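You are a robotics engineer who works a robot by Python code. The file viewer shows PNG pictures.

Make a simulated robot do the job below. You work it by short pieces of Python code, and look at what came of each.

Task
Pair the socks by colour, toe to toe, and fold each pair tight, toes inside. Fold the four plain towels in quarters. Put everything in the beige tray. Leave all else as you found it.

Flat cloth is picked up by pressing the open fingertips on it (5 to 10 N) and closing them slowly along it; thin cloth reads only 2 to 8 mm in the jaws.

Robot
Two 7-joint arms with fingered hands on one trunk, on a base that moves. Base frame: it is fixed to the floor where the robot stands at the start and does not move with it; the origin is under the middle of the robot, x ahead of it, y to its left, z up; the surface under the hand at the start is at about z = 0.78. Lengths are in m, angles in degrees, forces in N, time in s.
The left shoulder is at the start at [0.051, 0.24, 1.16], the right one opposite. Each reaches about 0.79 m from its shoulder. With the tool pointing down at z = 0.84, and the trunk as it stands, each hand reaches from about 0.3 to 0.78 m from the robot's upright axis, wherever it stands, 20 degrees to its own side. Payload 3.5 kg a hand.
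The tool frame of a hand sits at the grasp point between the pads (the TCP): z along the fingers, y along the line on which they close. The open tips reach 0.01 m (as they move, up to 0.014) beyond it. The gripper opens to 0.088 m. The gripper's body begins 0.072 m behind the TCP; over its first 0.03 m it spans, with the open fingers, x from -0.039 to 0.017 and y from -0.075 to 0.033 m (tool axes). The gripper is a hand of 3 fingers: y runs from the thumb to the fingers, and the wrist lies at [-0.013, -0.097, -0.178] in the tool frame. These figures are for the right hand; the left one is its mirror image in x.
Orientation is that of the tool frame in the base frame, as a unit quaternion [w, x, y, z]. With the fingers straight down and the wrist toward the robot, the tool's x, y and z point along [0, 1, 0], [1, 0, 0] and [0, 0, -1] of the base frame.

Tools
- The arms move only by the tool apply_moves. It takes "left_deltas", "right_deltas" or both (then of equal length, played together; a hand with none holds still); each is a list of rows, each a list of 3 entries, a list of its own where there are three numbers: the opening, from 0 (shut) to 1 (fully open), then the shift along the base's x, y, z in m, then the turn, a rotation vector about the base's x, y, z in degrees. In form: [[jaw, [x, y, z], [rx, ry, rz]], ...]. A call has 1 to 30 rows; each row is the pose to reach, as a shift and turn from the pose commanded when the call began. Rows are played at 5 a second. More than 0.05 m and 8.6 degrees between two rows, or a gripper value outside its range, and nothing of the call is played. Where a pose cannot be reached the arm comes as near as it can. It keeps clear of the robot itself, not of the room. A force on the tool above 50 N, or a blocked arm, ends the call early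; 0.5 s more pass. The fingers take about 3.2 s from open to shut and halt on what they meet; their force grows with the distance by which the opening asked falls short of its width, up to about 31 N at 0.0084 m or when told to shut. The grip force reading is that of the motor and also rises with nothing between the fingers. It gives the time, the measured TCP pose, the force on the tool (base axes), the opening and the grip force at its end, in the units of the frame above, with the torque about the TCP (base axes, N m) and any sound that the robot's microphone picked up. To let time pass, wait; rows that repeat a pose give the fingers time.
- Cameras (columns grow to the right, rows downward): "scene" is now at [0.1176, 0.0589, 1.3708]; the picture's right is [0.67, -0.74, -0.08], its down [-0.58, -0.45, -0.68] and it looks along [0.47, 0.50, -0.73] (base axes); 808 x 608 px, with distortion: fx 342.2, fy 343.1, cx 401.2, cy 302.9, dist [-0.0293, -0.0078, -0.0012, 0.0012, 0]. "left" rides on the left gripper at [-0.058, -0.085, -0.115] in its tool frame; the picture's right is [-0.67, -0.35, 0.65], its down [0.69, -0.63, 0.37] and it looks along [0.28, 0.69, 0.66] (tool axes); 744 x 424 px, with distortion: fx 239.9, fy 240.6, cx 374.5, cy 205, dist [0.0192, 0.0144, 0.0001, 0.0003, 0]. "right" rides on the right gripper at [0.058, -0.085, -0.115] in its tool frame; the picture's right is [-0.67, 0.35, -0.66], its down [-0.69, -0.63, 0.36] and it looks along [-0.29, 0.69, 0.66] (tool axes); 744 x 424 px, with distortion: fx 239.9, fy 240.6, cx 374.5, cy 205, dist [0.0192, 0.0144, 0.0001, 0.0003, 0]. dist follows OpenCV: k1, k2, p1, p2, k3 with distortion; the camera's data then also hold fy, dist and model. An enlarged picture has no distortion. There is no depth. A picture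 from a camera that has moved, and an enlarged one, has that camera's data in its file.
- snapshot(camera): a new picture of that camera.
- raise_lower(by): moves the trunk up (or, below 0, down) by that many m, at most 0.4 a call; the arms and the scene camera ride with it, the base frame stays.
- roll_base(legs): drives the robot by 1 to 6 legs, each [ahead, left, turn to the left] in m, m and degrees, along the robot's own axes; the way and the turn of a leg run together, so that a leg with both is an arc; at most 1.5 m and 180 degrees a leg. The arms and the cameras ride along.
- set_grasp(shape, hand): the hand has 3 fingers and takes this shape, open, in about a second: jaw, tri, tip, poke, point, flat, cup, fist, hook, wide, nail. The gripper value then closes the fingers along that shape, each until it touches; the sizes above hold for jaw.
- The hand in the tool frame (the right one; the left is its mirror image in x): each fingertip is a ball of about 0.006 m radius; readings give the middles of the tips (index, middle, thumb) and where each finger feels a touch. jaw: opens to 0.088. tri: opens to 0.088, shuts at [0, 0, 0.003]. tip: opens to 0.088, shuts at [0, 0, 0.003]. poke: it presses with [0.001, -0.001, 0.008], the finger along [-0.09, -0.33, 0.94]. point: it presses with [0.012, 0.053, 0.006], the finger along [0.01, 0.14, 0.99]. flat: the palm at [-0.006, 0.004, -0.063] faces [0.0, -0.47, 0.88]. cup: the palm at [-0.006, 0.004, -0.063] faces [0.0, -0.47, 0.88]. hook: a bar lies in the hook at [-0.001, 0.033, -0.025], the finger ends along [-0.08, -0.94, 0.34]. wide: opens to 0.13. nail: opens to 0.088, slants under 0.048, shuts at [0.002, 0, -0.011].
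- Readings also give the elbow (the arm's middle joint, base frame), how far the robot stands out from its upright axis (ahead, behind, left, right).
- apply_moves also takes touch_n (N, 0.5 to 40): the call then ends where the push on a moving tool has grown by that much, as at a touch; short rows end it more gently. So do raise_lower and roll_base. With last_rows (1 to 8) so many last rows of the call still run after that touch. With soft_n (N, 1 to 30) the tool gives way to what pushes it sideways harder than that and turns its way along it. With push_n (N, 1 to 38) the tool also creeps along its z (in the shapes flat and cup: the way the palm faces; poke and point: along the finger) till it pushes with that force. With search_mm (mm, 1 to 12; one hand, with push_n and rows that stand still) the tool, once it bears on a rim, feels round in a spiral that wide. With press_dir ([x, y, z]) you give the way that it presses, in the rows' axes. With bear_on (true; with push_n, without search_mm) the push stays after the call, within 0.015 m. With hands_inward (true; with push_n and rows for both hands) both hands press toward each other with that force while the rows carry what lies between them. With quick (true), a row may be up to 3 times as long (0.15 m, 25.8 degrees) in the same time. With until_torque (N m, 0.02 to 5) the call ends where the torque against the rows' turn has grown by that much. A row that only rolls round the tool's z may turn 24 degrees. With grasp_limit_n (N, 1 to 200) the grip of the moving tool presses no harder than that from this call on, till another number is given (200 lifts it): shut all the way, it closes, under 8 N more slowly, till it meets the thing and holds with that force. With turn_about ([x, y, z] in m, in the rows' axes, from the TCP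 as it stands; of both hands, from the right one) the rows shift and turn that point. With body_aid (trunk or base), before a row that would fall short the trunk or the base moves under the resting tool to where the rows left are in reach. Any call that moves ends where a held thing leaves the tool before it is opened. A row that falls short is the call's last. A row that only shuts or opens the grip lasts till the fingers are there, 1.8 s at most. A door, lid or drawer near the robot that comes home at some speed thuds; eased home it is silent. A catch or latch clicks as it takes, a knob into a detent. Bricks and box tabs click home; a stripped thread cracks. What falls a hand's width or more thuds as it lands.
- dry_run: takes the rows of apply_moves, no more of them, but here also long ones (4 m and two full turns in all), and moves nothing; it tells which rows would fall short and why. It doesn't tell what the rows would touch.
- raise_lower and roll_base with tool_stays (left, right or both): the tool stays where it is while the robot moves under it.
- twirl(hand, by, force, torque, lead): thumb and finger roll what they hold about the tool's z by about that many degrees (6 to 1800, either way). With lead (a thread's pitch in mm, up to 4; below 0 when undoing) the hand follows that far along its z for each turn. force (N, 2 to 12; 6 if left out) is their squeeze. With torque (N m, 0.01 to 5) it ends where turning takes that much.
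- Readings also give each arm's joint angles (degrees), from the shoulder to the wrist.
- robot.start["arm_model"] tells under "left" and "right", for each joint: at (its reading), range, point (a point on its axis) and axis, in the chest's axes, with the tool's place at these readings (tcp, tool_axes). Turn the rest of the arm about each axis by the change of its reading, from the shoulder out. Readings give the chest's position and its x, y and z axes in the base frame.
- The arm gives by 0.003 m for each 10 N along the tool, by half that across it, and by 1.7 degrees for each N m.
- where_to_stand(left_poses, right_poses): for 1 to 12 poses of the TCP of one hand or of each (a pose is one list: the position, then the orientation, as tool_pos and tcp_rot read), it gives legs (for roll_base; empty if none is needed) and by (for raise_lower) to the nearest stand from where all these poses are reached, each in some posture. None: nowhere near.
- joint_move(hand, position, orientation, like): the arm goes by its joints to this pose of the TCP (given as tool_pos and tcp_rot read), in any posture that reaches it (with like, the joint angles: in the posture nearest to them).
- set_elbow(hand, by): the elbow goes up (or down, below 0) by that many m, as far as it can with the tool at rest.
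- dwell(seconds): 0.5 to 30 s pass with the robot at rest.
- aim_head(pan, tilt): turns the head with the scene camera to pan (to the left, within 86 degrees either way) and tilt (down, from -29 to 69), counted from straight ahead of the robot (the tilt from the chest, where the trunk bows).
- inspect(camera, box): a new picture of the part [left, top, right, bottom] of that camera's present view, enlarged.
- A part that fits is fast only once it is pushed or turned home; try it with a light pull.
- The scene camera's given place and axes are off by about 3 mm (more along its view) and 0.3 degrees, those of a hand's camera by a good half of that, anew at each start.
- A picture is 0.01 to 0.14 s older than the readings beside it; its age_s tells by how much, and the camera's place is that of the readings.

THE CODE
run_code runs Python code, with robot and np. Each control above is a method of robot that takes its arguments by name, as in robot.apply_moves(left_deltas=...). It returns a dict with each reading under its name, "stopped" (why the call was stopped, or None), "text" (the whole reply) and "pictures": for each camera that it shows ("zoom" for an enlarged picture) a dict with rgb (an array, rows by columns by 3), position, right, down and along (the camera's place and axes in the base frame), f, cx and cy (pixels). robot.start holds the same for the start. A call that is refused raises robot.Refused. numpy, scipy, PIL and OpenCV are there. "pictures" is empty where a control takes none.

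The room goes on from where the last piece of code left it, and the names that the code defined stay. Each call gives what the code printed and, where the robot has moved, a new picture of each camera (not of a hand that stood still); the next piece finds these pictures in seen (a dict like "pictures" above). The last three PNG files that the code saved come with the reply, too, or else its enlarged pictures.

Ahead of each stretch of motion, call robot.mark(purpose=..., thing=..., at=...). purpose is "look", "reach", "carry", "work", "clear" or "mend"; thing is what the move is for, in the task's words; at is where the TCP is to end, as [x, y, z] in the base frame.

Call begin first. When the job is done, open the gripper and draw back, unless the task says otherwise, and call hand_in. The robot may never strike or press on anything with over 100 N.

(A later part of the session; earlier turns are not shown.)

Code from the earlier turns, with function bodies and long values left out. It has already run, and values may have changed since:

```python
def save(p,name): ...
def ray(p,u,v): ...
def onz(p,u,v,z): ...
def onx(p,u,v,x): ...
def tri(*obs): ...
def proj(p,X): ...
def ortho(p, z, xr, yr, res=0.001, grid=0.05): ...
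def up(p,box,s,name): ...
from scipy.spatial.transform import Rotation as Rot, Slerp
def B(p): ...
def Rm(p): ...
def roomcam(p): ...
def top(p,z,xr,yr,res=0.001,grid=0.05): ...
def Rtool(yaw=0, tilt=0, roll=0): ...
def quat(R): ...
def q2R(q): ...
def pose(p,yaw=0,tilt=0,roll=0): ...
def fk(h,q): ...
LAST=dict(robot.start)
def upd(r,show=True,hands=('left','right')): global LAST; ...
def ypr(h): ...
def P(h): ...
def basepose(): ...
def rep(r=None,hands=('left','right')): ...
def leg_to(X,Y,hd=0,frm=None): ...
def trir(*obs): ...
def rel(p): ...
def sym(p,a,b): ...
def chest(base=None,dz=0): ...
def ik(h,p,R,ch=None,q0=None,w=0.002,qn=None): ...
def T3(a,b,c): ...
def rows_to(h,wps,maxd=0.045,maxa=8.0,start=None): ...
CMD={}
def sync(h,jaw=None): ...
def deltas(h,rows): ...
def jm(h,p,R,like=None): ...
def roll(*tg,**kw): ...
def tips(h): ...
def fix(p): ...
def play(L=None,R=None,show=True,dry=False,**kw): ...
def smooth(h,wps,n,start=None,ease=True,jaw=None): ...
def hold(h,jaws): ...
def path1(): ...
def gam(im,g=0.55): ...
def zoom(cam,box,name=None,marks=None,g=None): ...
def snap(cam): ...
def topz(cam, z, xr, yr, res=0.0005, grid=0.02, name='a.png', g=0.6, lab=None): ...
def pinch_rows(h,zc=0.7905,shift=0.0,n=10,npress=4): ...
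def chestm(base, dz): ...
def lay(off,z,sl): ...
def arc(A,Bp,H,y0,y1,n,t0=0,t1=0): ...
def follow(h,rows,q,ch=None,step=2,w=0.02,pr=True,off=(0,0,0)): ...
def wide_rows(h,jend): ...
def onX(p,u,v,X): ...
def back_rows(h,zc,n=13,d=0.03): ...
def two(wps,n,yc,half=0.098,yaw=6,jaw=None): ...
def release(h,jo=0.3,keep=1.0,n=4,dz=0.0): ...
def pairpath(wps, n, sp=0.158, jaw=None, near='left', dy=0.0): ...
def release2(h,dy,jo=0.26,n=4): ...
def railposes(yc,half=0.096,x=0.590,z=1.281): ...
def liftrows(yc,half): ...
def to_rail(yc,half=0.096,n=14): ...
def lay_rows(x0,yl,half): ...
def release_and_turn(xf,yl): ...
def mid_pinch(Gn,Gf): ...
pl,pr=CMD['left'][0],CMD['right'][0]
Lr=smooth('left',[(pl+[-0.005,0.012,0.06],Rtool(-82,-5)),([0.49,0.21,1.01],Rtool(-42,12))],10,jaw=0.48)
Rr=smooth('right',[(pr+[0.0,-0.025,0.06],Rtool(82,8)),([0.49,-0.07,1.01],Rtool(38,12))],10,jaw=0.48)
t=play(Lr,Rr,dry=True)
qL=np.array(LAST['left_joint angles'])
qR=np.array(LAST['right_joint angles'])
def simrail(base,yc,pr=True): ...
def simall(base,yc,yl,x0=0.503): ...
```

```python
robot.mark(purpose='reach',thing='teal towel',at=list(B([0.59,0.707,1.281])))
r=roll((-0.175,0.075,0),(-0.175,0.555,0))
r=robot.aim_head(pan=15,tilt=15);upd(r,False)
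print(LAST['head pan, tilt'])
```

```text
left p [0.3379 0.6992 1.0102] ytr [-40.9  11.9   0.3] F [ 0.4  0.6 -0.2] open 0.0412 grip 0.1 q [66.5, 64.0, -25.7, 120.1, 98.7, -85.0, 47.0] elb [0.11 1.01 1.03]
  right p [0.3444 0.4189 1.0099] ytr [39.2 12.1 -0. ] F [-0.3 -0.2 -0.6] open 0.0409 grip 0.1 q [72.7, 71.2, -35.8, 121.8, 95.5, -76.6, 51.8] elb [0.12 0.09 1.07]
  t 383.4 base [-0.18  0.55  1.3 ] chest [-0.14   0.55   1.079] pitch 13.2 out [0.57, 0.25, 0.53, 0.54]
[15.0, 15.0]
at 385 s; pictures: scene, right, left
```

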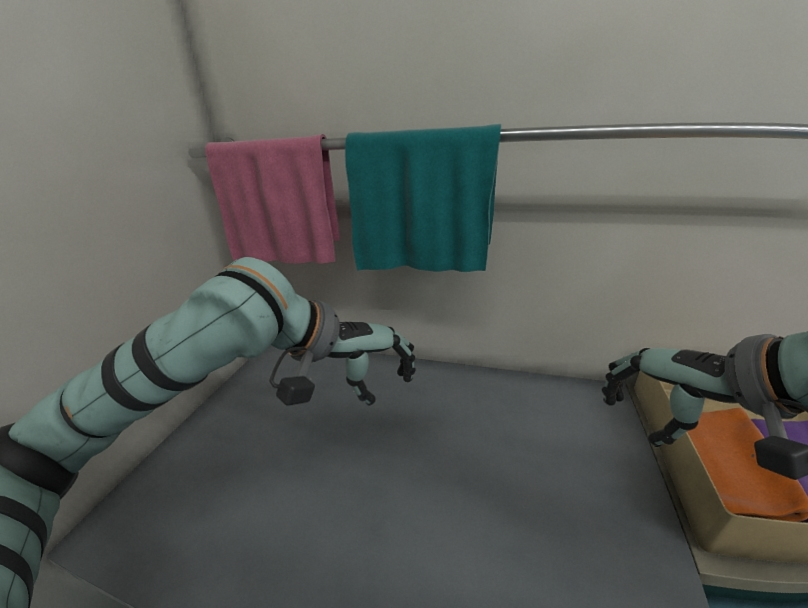

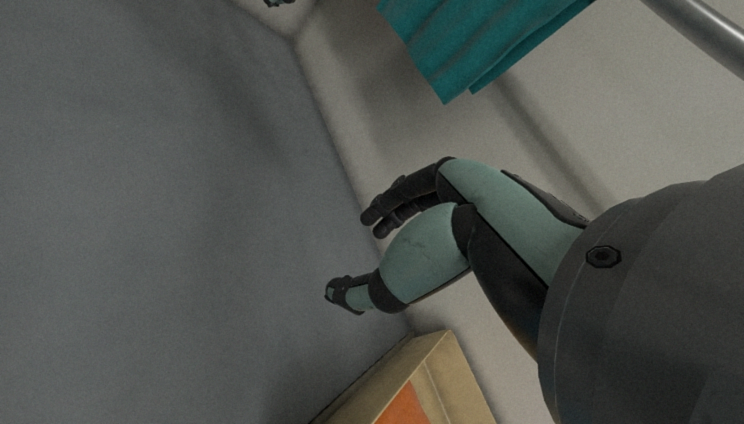

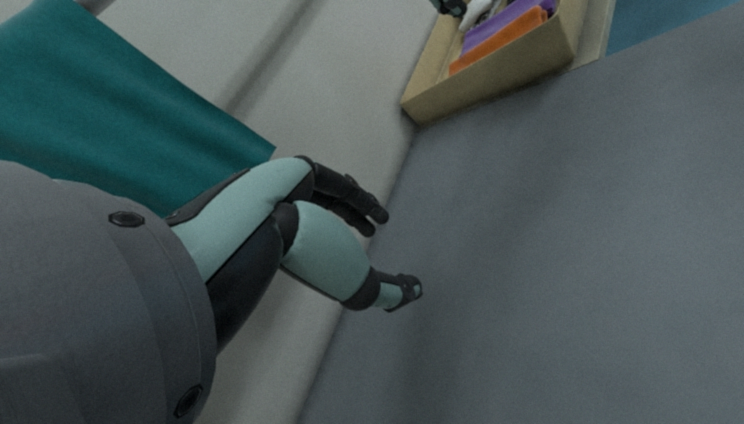

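```python
zt=zoom('scene',(325,105,525,285),'a.png',g=0.7,marks=[[0.593,y,1.28] for y in (0.55,0.587,0.707,0.83)])
zp=zoom('scene',(170,110,370,290),'b.png',g=0.7,marks=[[0.593,y,1.28] for y in (0.87,1.11,1.19)])
print(zt['rgb'].shape)
```

```text
(609, 808, 3)
at 385 s; pictures: a.png, b.png
```

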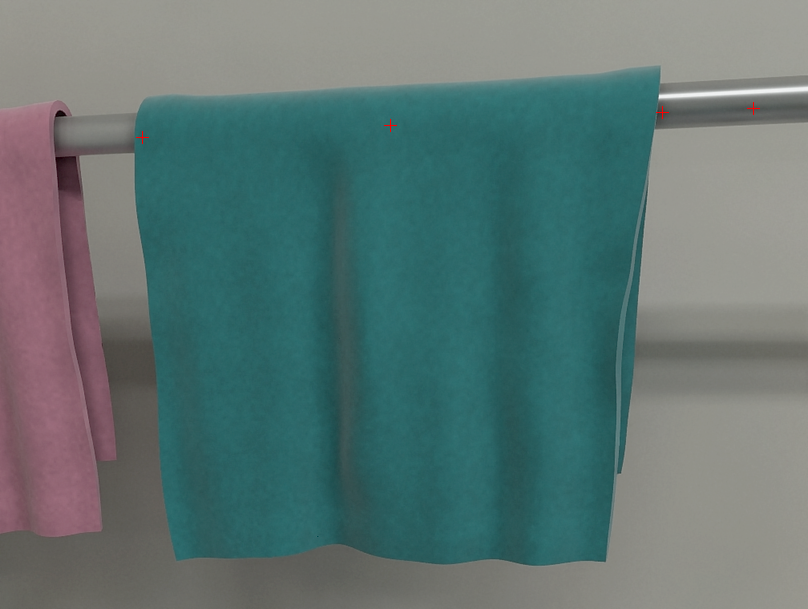

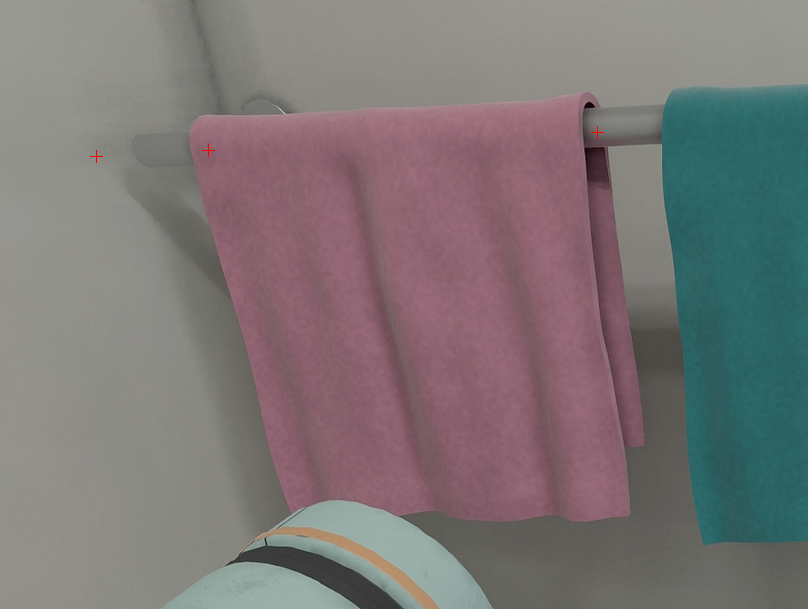

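```python
print('cam',Rm(zt['position']))
print('teal top edges',onX(zt,136,125,0.58),onX(zt,658,95,0.58))
print('rail',onX(zt,700,83,0.593),onX(zt,700,127,0.593),onX(zt,100,115,0.593),onX(zt,100,155,0.593))
print('teal front hem',onX(zt,177,560,0.578),onX(zt,606,562,0.578),'back hem',onX(zt,620,473,0.607))
print('pink top edges',onX(zp,191,135,0.58),onX(zp,582,120,0.58))
print('pink hems',onX(zp,629,516,0.578),onX(zp,644,446,0.607))
print('rail end',onX(zp,135,150,0.593))
s=snap('scene')
print('table back-left corner',Rm(onz(s,248,358,0.782)) if True else '', 'table left-front', Rm(onz(s,45,556,0.782)))
Lr,Rr=to_rail(0.707);t=play(Lr,Rr,dry=True)
```

```text
cam [0.02652661 0.57988567 1.3081    ]
teal top edges [0.58   0.8267 1.2858] [0.58   0.589  1.2871]
rail [0.593  0.5724 1.2903] [0.593  0.5709 1.2734] [0.593  0.8508 1.2905] [0.593  0.8537 1.2728]
teal front hem [0.578  0.8329 1.0641] [0.578  0.598  1.0763] back hem [0.607  0.5948 1.1135]
pink top edges [0.58   1.1063 1.2886] [0.58   0.8703 1.2861]
pink hems [0.578  0.8776 1.0793] [0.607  0.8764 1.1117]
rail end [0.593  1.1606 1.2819]
table back-left corner [0.60760853 1.19332196 0.782     ] table left-front [0.09952268 1.19152918 0.782     ]
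['every row is in reach']
at 385 s; pictures: scene
```

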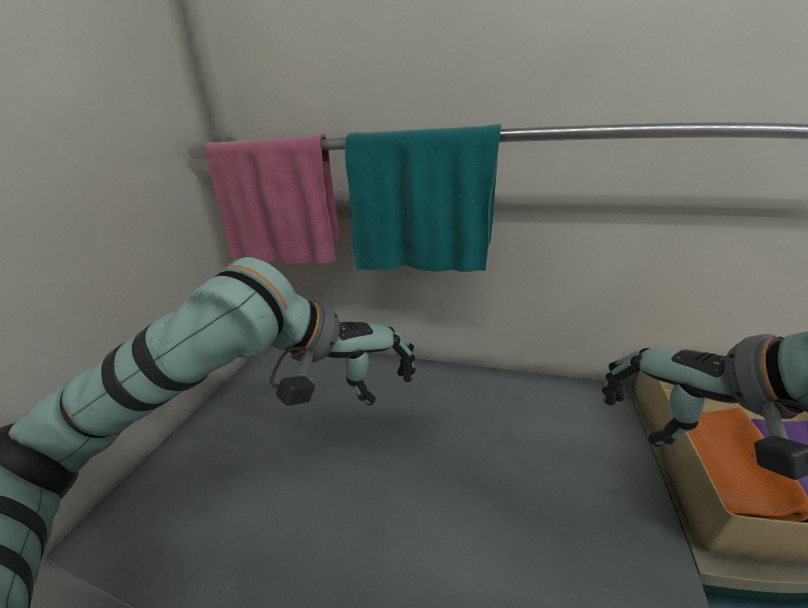

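```python
yc=0.708
robot.mark(purpose='reach',thing='teal towel',at=list(B([0.59,yc-0.096,1.281])))
Lr,Rr=to_rail(yc)
r=play(Lr,Rr)
z=zoom('scene',(300,70,560,250),'a.png',g=0.7)
```

```text
left p [0.59   0.8064 1.2803] ytr [ 128.2   89.8 -134.2] F [0.3 1.1 4.2] open 0.0415 grip 0.1 q [77.3, 29.3, 2.2, 71.6, 1.8, -10.8, 28.9] elb [0.19 0.87 1.  ]
  right p [0.5897 0.6135 1.2811] ytr [ 6.5 90.   0. ] F [ 0.9  1.5 -0.5] open 0.0412 grip 0.1 q [104.2, 15.7, -47.5, 48.5, -38.5, -51.4, 114.9] elb [0.22 0.38 1.1 ]
  t 389.7 base [-0.18  0.55  1.3 ] chest [-0.139  0.553  1.079] pitch 13.3 out [0.79, 0.25, 0.37, 0.3]
   left joints allow a turn about the tool's z of : [290.0, -40.0]
   right joints allow a turn about the tool's z of : [30.0, -120.0]
at 391 s; pictures: scene, right, left, a.png
```

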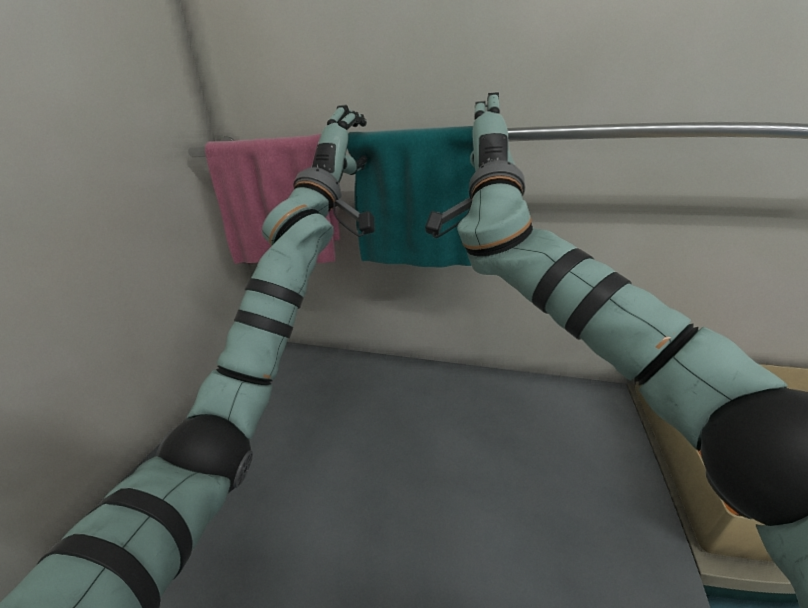

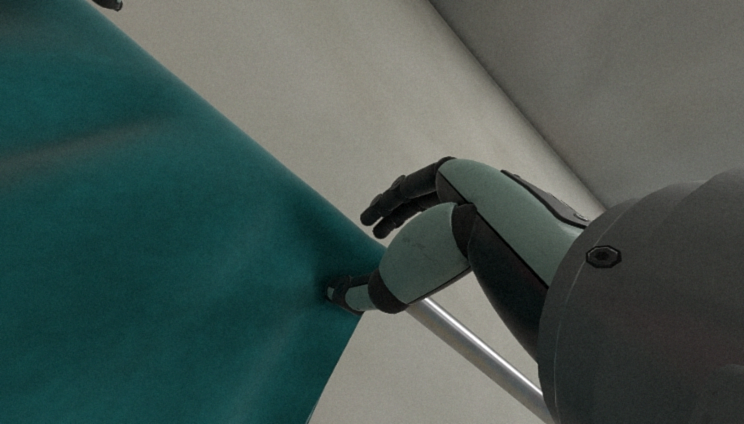

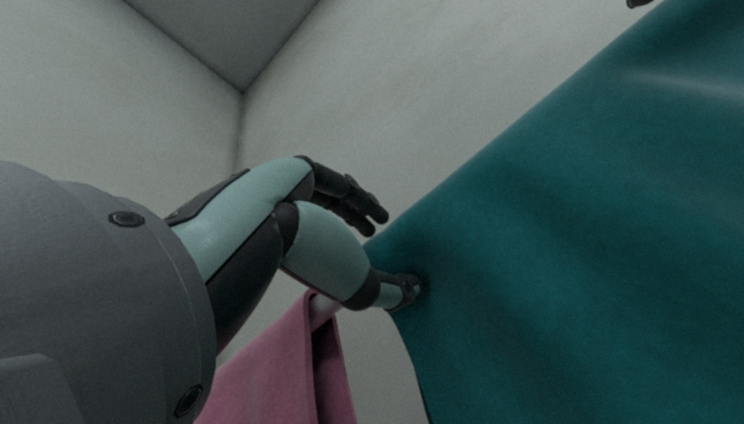

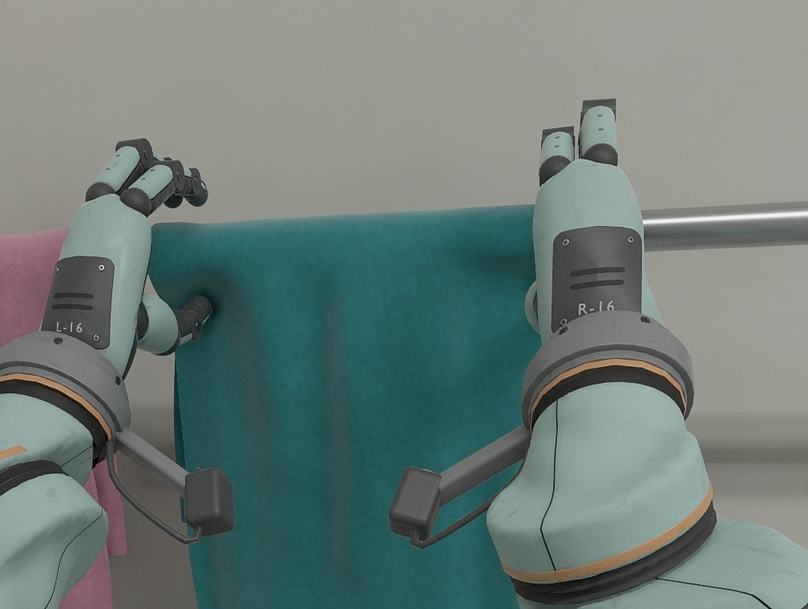

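```python
robot.mark(purpose='work',thing='teal towel',at=list(B([0.56,yc-0.096,1.2795])))
r=play(hold('left',[0,0]),hold('right',[0,0]),grasp_limit_n=9)
r=play(back_rows('left',1.2795),back_rows('right',1.2795),grasp_limit_n=12)
z=zoom('left',(250,130,550,350),'a.png',g=0.7)
z=zoom('right',(200,130,500,350),'b.png',g=0.7)
```

```text
left p [0.588  0.8057 1.2832] ytr [ 154.7   89.6 -160.9] F [-0.5 -0.   7.4] open 0.0113 grip 9.2 q [77.6, 29.3, 2.2, 71.2, 1.7, -10.5, 28.8] elb [0.19 0.87 1.  ]
  right p [0.5879 0.6138 1.2824] ytr [ 6.3 90.   0. ] F [0.5 1.5 2.3] open 0.0157 grip 8.9 q [104.3, 15.6, -47.7, 48.0, -38.8, -51.2, 115.3] elb [0.22 0.38 1.1 ]
  t 393.0 base [-0.18  0.55  1.3 ] chest [-0.141  0.553  1.079] pitch 13.2 out [0.79, 0.25, 0.37, 0.3]
   left_mean force : [-0.16, 1.12, 5.46]
   right_mean force : [0.93, 1.35, 0.76]
   left joints allow a turn about the tool's z of : [290.0, -40.0]
   right joints allow a turn about the tool's z of : [30.0, -120.0]
  left p [0.5604 0.8063 1.2793] ytr [ 109.7   89.7 -115.8] F [2.7 0.4 3.9] open 0.0035 grip 12.2 q [72.8, 29.9, 2.9, 81.7, 4.3, -17.4, 30.4] elb [0.18 0.88 0.98]
  right p [0.5595 0.614  1.2797] ytr [ 6.4 90.   0. ] F [ 0.5 -0.3 -1.6] open 0.0014 grip 11.7 q [100.1, 18.6, -46.3, 61.8, -31.8, -57.5, 107.4] elb [0.22 0.36 1.09]
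  t 396.6 base [-0.18  0.55  1.3 ] chest [-0.139  0.553  1.08 ] pitch 13.3 out [0.76, 0.25, 0.38, 0.3]
   left joints allow a turn about the tool's z of : [290.0, -40.0]
   right joints allow a turn about the tool's z of : [50.0, -150.0]
at 397 s; pictures: scene, right, left, a.png, b.png
```

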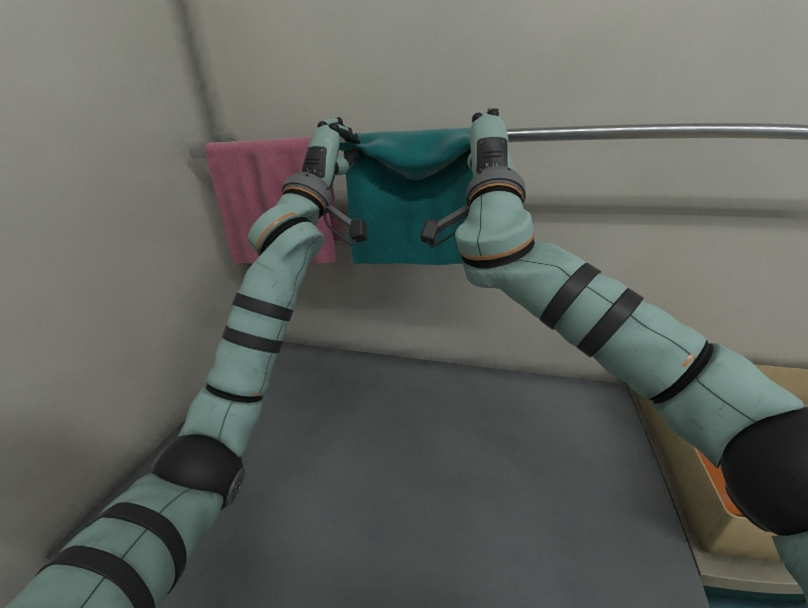

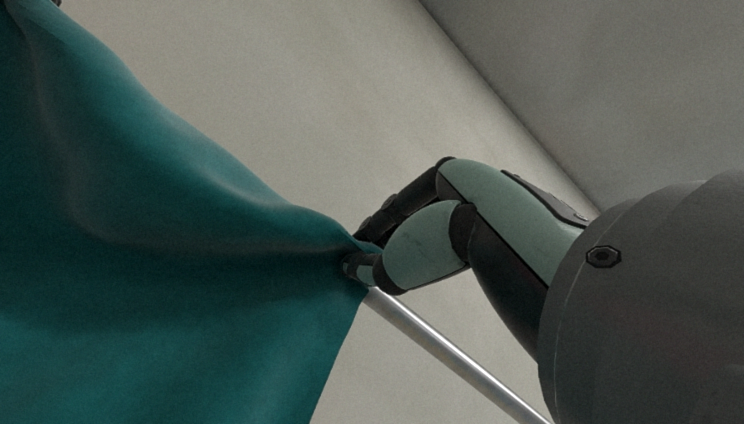

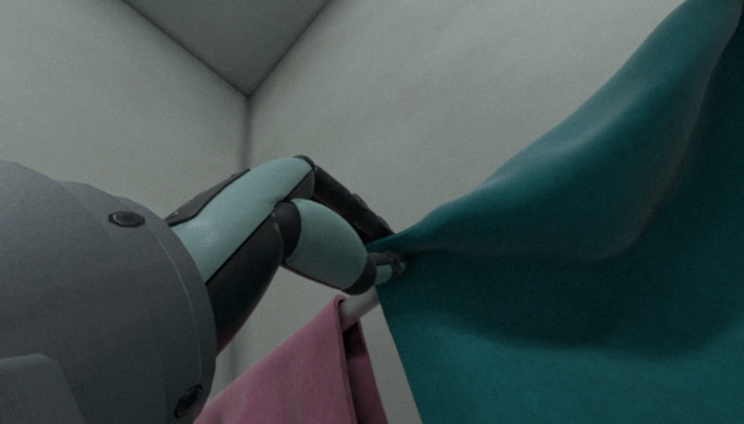

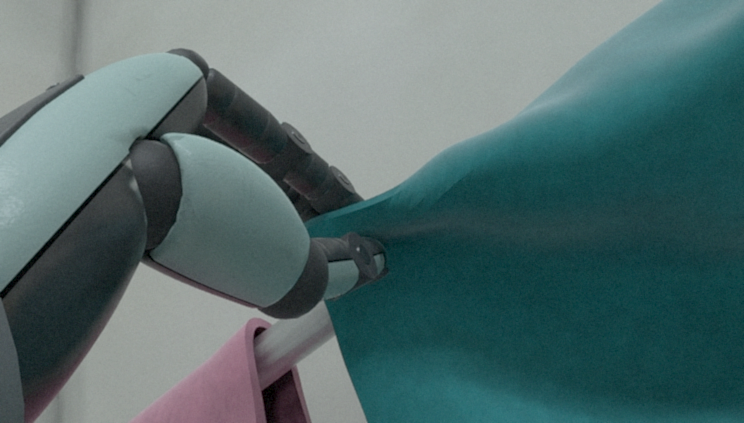

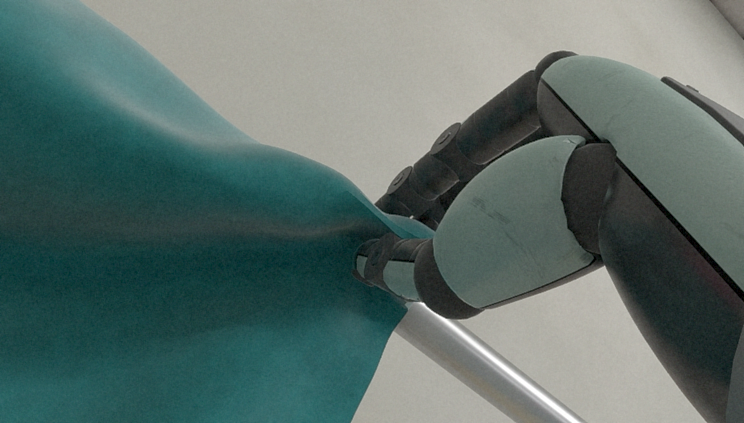

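```python
robot.mark(purpose='carry',thing='teal towel',at=list(B([0.465,yc-0.1015,1.44])))
Lr,Rr=two([(0.52,1.345,79,yc),(0.49,1.405,66,yc),(0.465,1.44,56,yc)],12,yc,half=0.1015)
t=play(Lr,Rr,dry=True)
if 'short' not in t:
    r=play(Lr,Rr,grasp_limit_n=22)
```

```text
['every row is in reach']
  left p [0.4653 0.812  1.4398] ytr [-6.2 56.1  0.1] F [ 3.6 -0.6  2.1] open 0.0 grip 22.2 q [110.4, 47.0, -6.6, 71.8, 59.3, -87.8, 38.2] elb [0.18 0.9  1.19]
  right p [0.4649 0.6091 1.4404] ytr [ 6.6 56.  -0.6] F [ 0.7  0.3 -1.1] open 0.0 grip 21.9 q [130.0, 15.9, -24.1, 50.0, 33.2, -85.3, 61.4] elb [0.17 0.41 1.24]
  t 400.3 base [-0.18  0.55  1.3 ] chest [-0.139  0.554  1.079] pitch 13.3 out [0.67, 0.25, 0.41, 0.3]
   left joints allow a turn about the tool's z of : [60.0, -90.0]
   right joints allow a turn about the tool's z of : [20.0, -60.0]
at 401 s; pictures: scene, right, left
```

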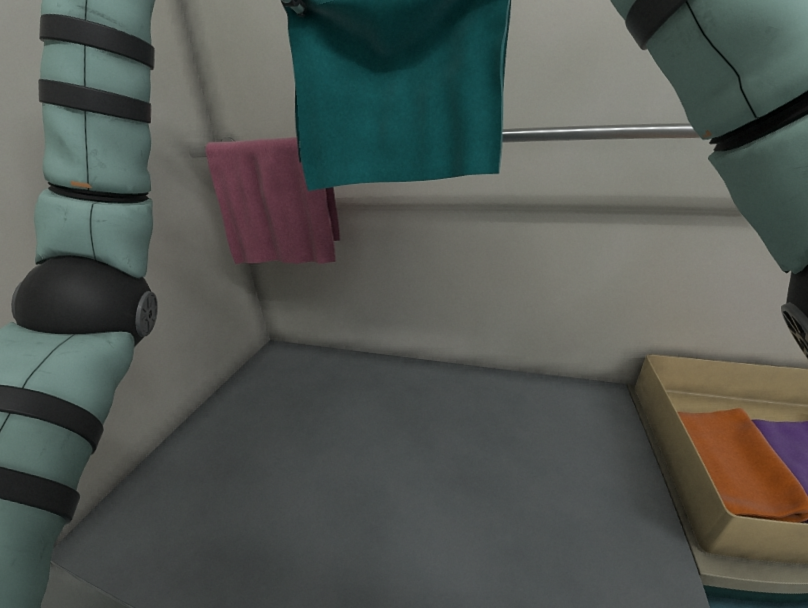

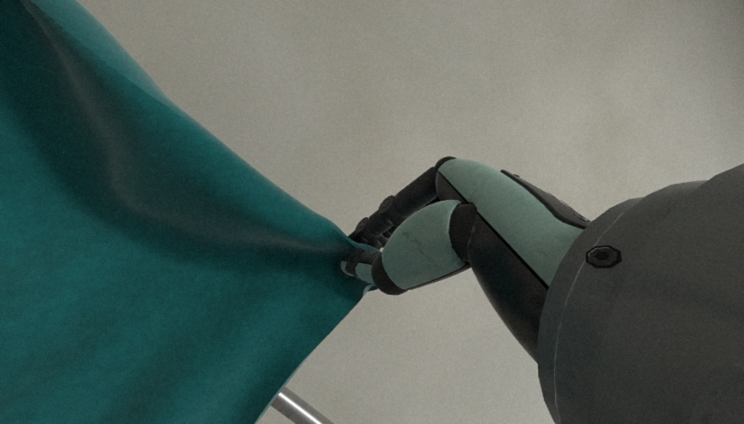

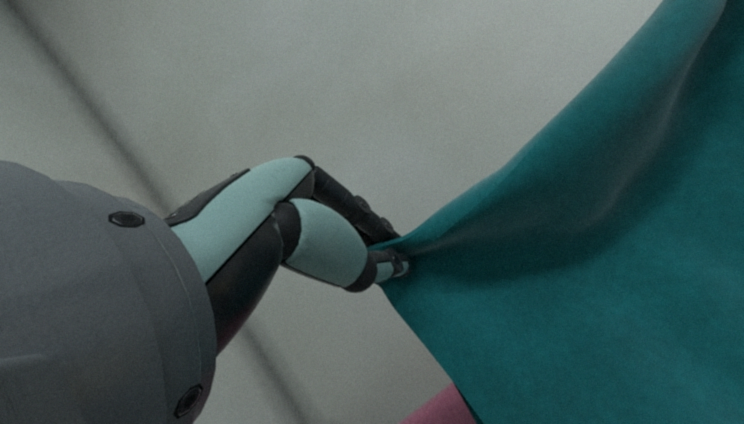

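```python
YL=0.65
robot.mark(purpose='carry',thing='teal towel',at=list(B([0.505,YL-0.1015,1.005])))
Lr,Rr=two([(0.44,1.37,48,yc+(YL-yc)*.15),(0.45,1.19,32,yc+(YL-yc)*.6),(0.49,1.05,23,YL),(0.505,1.005,20,YL)],15,YL,half=0.1015)
t=play(Lr,Rr,dry=True)
if 'short' not in t:
    r=play(Lr,Rr)
    r=robot.aim_head(pan=10,tilt=42);upd(r,False)
    z=zoom('scene',(250,60,560,300),'a.png',g=0.7)
```

```text
['every row is in reach']
  left p [0.5051 0.753  1.0046] ytr [-5.9 20.1 -0.2] F [ 0.5 -0.1  2.2] open 0.0 grip 21.9 q [68.0, 39.5, -17.6, 93.7, 59.4, -94.5, 57.1] elb [0.16 0.92 0.98]
  right p [0.5049 0.5502 1.0051] ytr [ 6.  19.9 -0.3] F [-0.3 -0.9 -0.7] open 0.0 grip 22.4 q [79.2, 15.9, -25.3, 83.0, 43.1, -103.9, 71.1] elb [0.21 0.33 0.98]
  t 406.2 base [-0.18  0.55  1.3 ] chest [-0.139  0.553  1.08 ] pitch 13.2 out [0.72, 0.25, 0.44, 0.3]
   left joints allow a turn about the tool's z of : [110.0, -120.0]
   right joints allow a turn about the tool's z of : [70.0, -100.0]
at 408 s; pictures: scene, right, left, a.png
```

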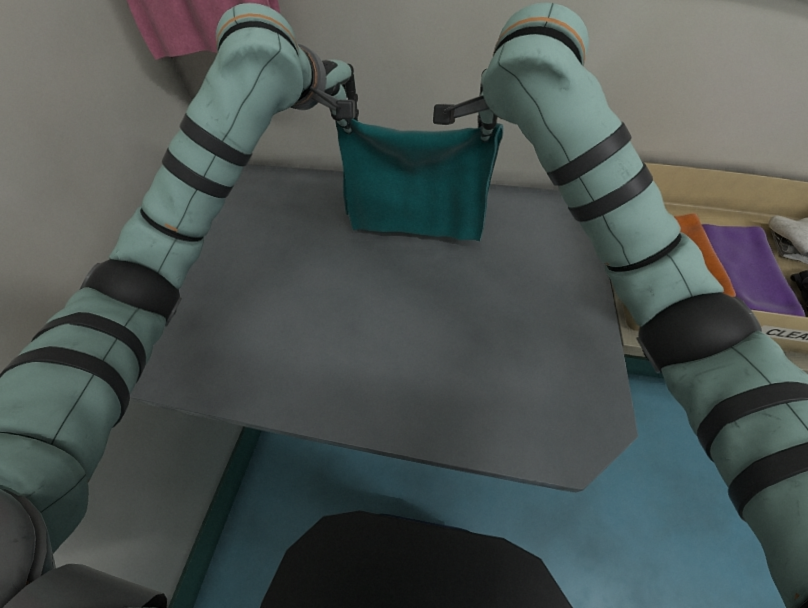

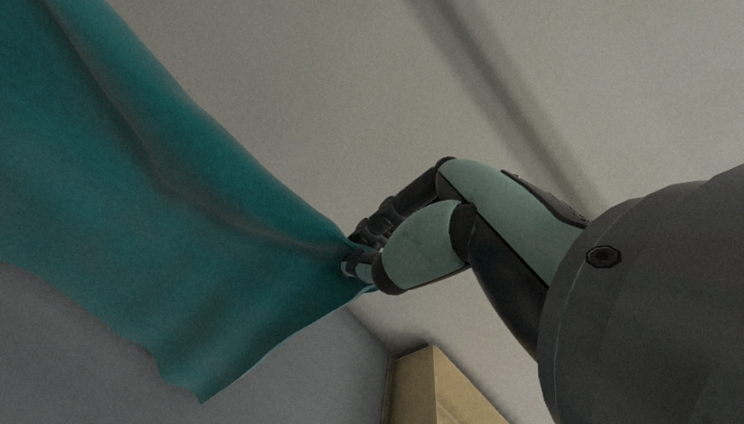

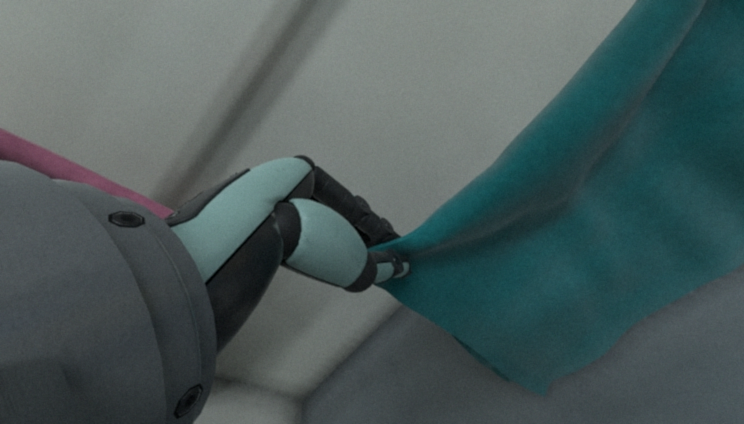

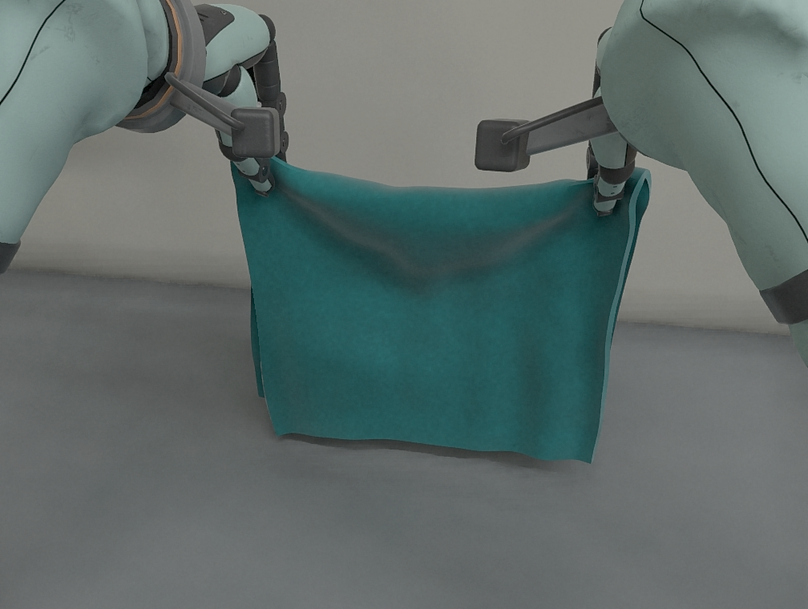

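```python
Lr,Rr=lay_rows(0.503,YL,0.1015)
wl,ol=follow('left',Lr,np.array(LAST['left_joint angles']),step=3,pr=False)
wr,orr=follow('right',Rr,np.array(LAST['right_joint angles']),step=3,pr=False)
print([a[3] for a in ol],[a[3] for a in orr])
t=play(Lr,Rr,dry=True)
if 'short' not in t and min(a[3][2] for a in ol+orr)>0.875:
    robot.mark(purpose='work',thing='teal towel',at=list(B([0.283,YL-0.1015,0.805])))
    r=play(Lr,Rr)
    topz('scene',0.789,(0.20,0.54),(YL-.185,YL+.185),res=0.0005)
```

```text
[array([0.16, 0.92, 0.97]), array([0.13, 0.94, 0.93]), array([0.09, 0.96, 0.9 ]), array([0.05, 0.97, 0.88]), array([0.01, 0.98, 0.86]), array([-0.01,  0.98,  0.85]), array([-0.01,  0.98,  0.85])] [array([0.21, 0.33, 0.97]), array([0.18, 0.32, 0.92]), array([0.15, 0.31, 0.88]), array([0.12, 0.3 , 0.85]), array([0.09, 0.3 , 0.82]), array([0.06, 0.3 , 0.81]), array([0.06, 0.3 , 0.81])]
['every row is in reach']
at 408 s; pictures: scene
```

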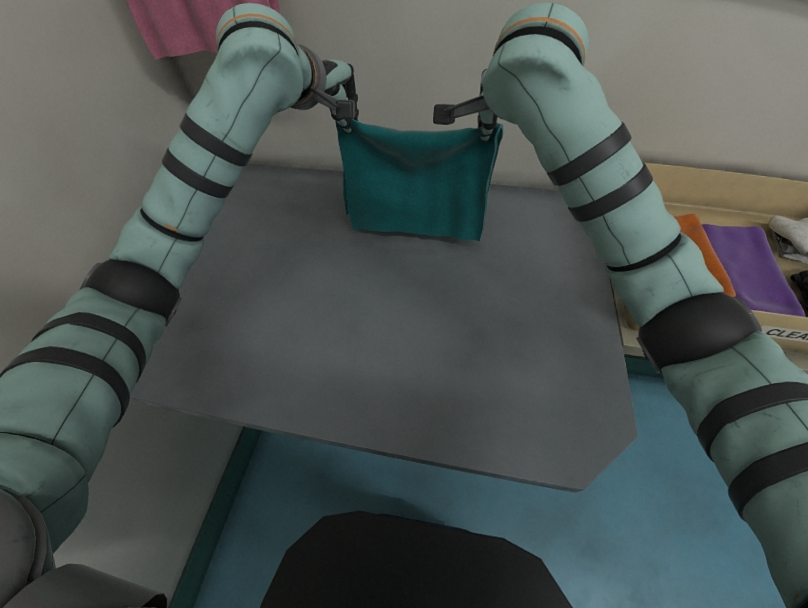

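```python
robot.mark(purpose='work',thing='teal towel',at=list(B([0.283,YL-0.1015,0.805])))
LrA,RrA=Lr,Rr
r=play(LrA[:9],RrA[:9])
wr,orr=follow('right',RrA[9:],np.array(LAST['right_joint angles']),step=2,pr=False)
print([a[3] for a in orr]);print(Rm(LAST['right_elbow']))
```

```text
left p [0.372  0.7526 0.8926] ytr [-5.8 19.1 -0.4] F [3.3 1.  1.9] open 0.0 grip 22.0 q [40.3, 42.9, -17.8, 125.6, 51.6, -98.1, 70.2] elb [0.06 0.97 0.88]
  right p [0.3718 0.5503 0.8934] ytr [ 6.1 19.1 -0.2] F [-0.1 -0.9  0.4] open 0.0 grip 22.5 q [54.3, 13.8, -34.5, 113.8, 36.1, -118.6, 85.0] elb [0.13 0.31 0.86]
  t 410.4 base [-0.18  0.55  1.3 ] chest [-0.14   0.553  1.08 ] pitch 13.2 out [0.59, 0.25, 0.49, 0.32]
   left joints allow a turn about the tool's z of : [290.0, -90.0]
   right joints allow a turn about the tool's z of : [50.0, -310.0]
[array([0.12, 0.3 , 0.85]), array([0.1 , 0.3 , 0.84]), array([0.08, 0.3 , 0.82]), array([0.07, 0.3 , 0.81]), array([0.07, 0.3 , 0.81])]
[0.1316637  0.30627711 0.864     ]
at 411 s; pictures: scene, right, left
```

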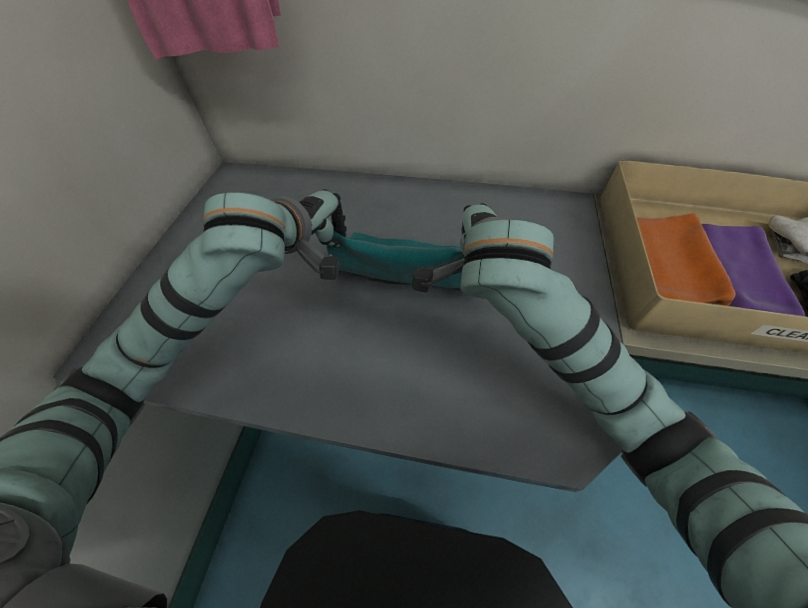

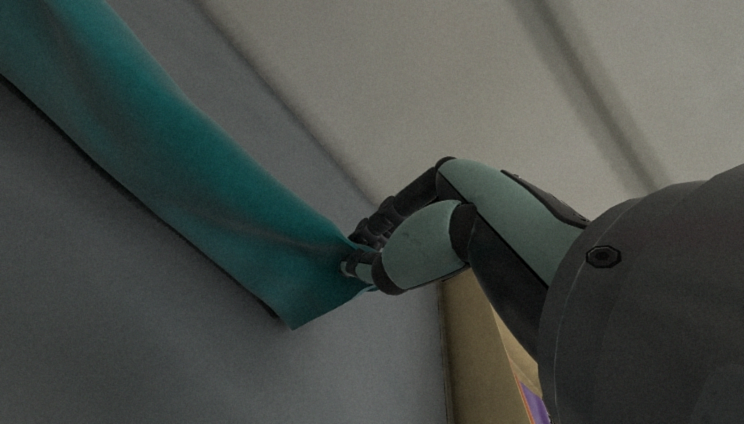

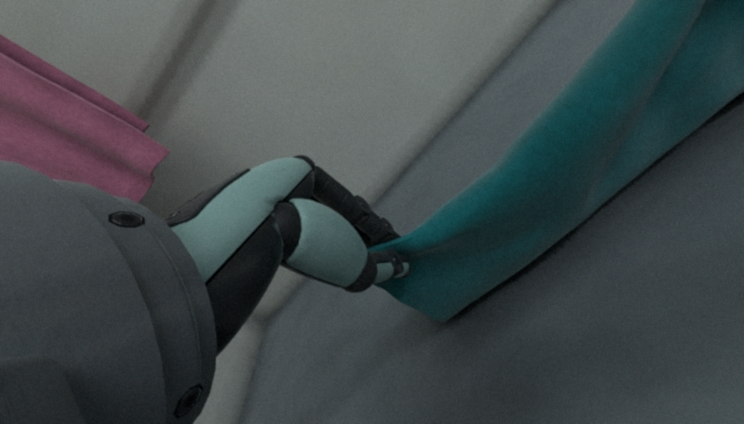

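```python
r=robot.set_elbow(hand='right',by=0.05);upd(r,True,('right',))
wr,orr=follow('right',RrA[9:],np.array(LAST['right_joint angles']),step=2,pr=False)
print([a[3] for a in orr])
t=play(LrA[9:],RrA[9:],dry=True)
if 'short' not in t and min(a[3][2] for a in orr)>0.84:
    r=play(LrA[9:],RrA[9:])
    topz('scene',0.789,(0.20,0.54),(YL-.185,YL+.185),res=0.0005)
```

```text
right p [0.3717 0.55   0.8937] ytr [ 6.1 19.3 -0.4] F [ 0.   0.3 -1. ] open 0.0 grip 21.8 q [63.1, 25.0, -45.2, 114.3, 46.3, -118.2, 100.1] elb [0.17 0.27 0.91]
  t 411.3 base [-0.18  0.55  1.3 ] chest [-0.14   0.553  1.079] pitch 13.2 out [0.59, 0.25, 0.49, 0.36]
[array([0.16, 0.26, 0.9 ]), array([0.14, 0.26, 0.88]), array([0.13, 0.26, 0.86]), array([0.12, 0.26, 0.85]), array([0.12, 0.26, 0.85])]
['every row is in reach']
  left p [0.2831 0.7533 0.8055] ytr [-5.8 10.3 -0.2] F [ 0.8 -0.4  1.9] open 0.0 grip 21.9 q [24.6, 43.1, -21.9, 135.1, 47.1, -99.9, 73.9] elb [-0.01  0.98  0.85]
  right p [0.2827 0.5506 0.8057] ytr [ 6.   9.7 -0.3] F [ 0.1  0.1 -0.3] open 0.0 grip 21.4 q [50.1, 21.9, -51.7, 121.8, 46.1, -126.8, 108.0] elb [0.11 0.26 0.85]
  t 413.7 base [-0.18  0.55  1.3 ] chest [-0.141  0.553  1.079] pitch 13.2 out [0.5, 0.25, 0.5, 0.36]
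   left joints allow a turn about the tool's z of : [300.0, -80.0]
   right joints allow a turn about the tool's z of : [50.0, -320.0]
at 414 s; pictures: scene, right, left, a.png
```

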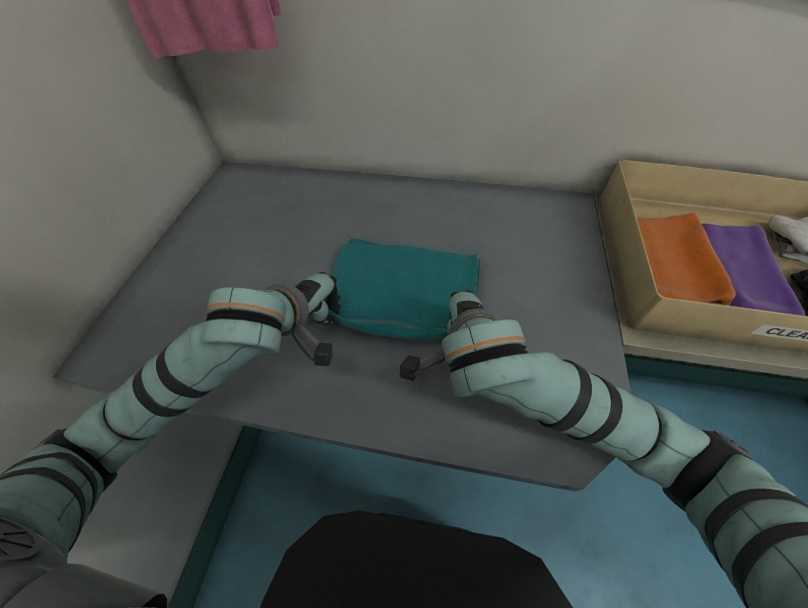

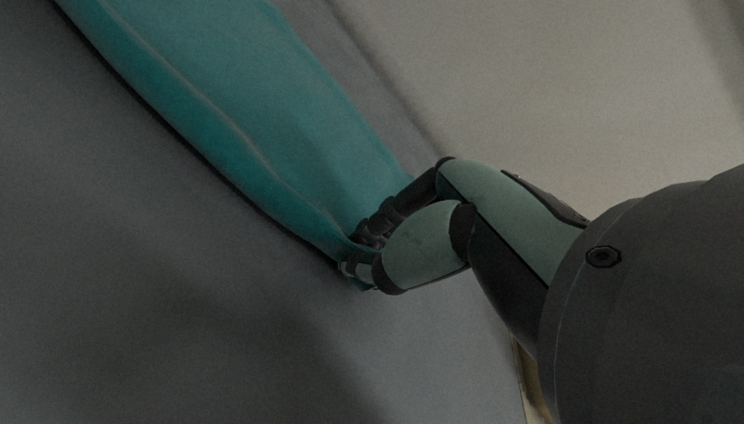

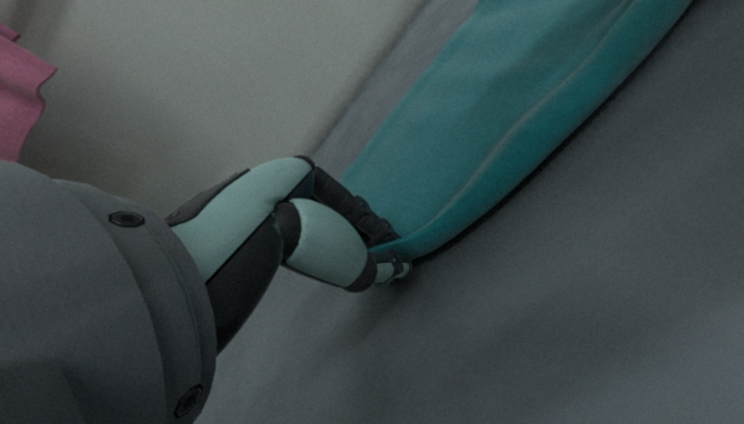

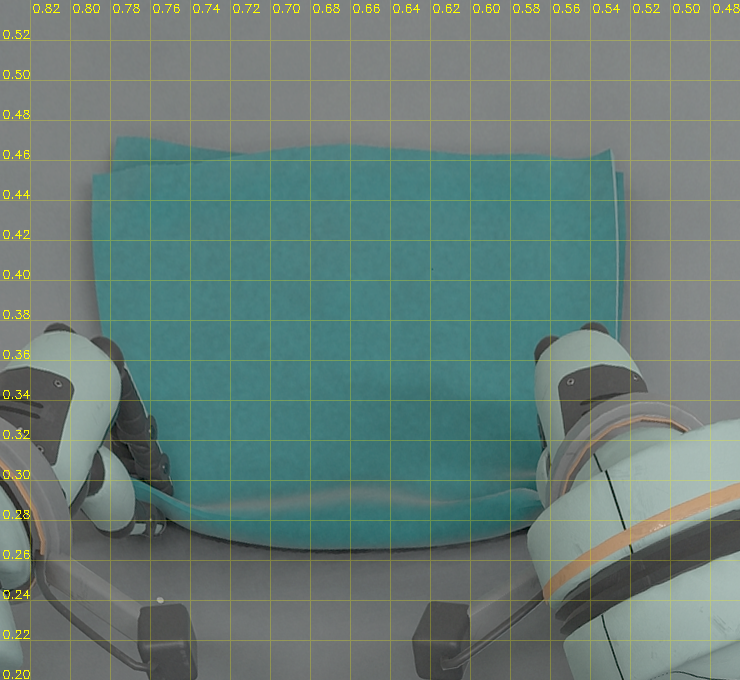

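```python
Lr,Rr=release_and_turn(0.283,YL)
wl,ol=follow('left',Lr,np.array(LAST['left_joint angles']),step=2,pr=False)
wr,orr=follow('right',Rr,np.array(LAST['right_joint angles']),step=2,pr=False)
print([a[3] for a in ol],[a[3] for a in orr])
t=play(Lr,Rr,dry=True)
if 'short' not in t and min(a[3][2] for a in orr)>0.835:
    robot.mark(purpose='reach',thing='teal towel',at=list(B([0.28,YL,0.798])))
    r=play(Lr,Rr)
    topz('scene',0.789,(0.22,0.52),(YL-.165,YL+.165),res=0.0004)
```

```text
[array([-0.01,  0.98,  0.85]), array([-0.02,  0.98,  0.85]), array([-0.02,  0.98,  0.85]), array([0.  , 1.  , 0.88]), array([0.02, 1.  , 0.89]), array([0.07, 0.98, 0.9 ]), array([0.12, 0.94, 0.91]), array([0.13, 0.92, 0.92])] [array([0.12, 0.26, 0.85]), array([0.11, 0.26, 0.85]), array([0.11, 0.26, 0.85]), array([0.12, 0.27, 0.86]), array([0.14, 0.25, 0.88]), array([0.15, 0.25, 0.89]), array([0.16, 0.26, 0.9 ]), array([0.16, 0.27, 0.9 ])]
['every row is in reach']
  left p [0.4081 0.7016 0.8649] ytr [-60.    3.2   0. ] F [-0.7  0.1  0.6] open 0.0394 grip 0.2 q [58.1, 40.2, -22.1, 90.4, 98.9, -93.1, 5.4] elb [0.13 0.94 0.93]
  right p [0.288  0.6016 0.865 ] ytr [59.7  3.1  0.2] F [-0.9 -0.5 -1.3] open 0.0389 grip 0.0 q [61.9, 26.1, -40.4, 112.5, 78.3, -97.5, 45.7] elb [0.16 0.26 0.91]
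  t 417.6 base [-0.18  0.55  1.3 ] chest [-0.14   0.553  1.08 ] pitch 13.2 out [0.63, 0.25, 0.46, 0.37]
   left joints allow a turn about the tool's z of : [100.0, -100.0]
   right joints allow a turn about the tool's z of : [60.0, -120.0]
at 418 s; pictures: scene, right, left, a.png
```

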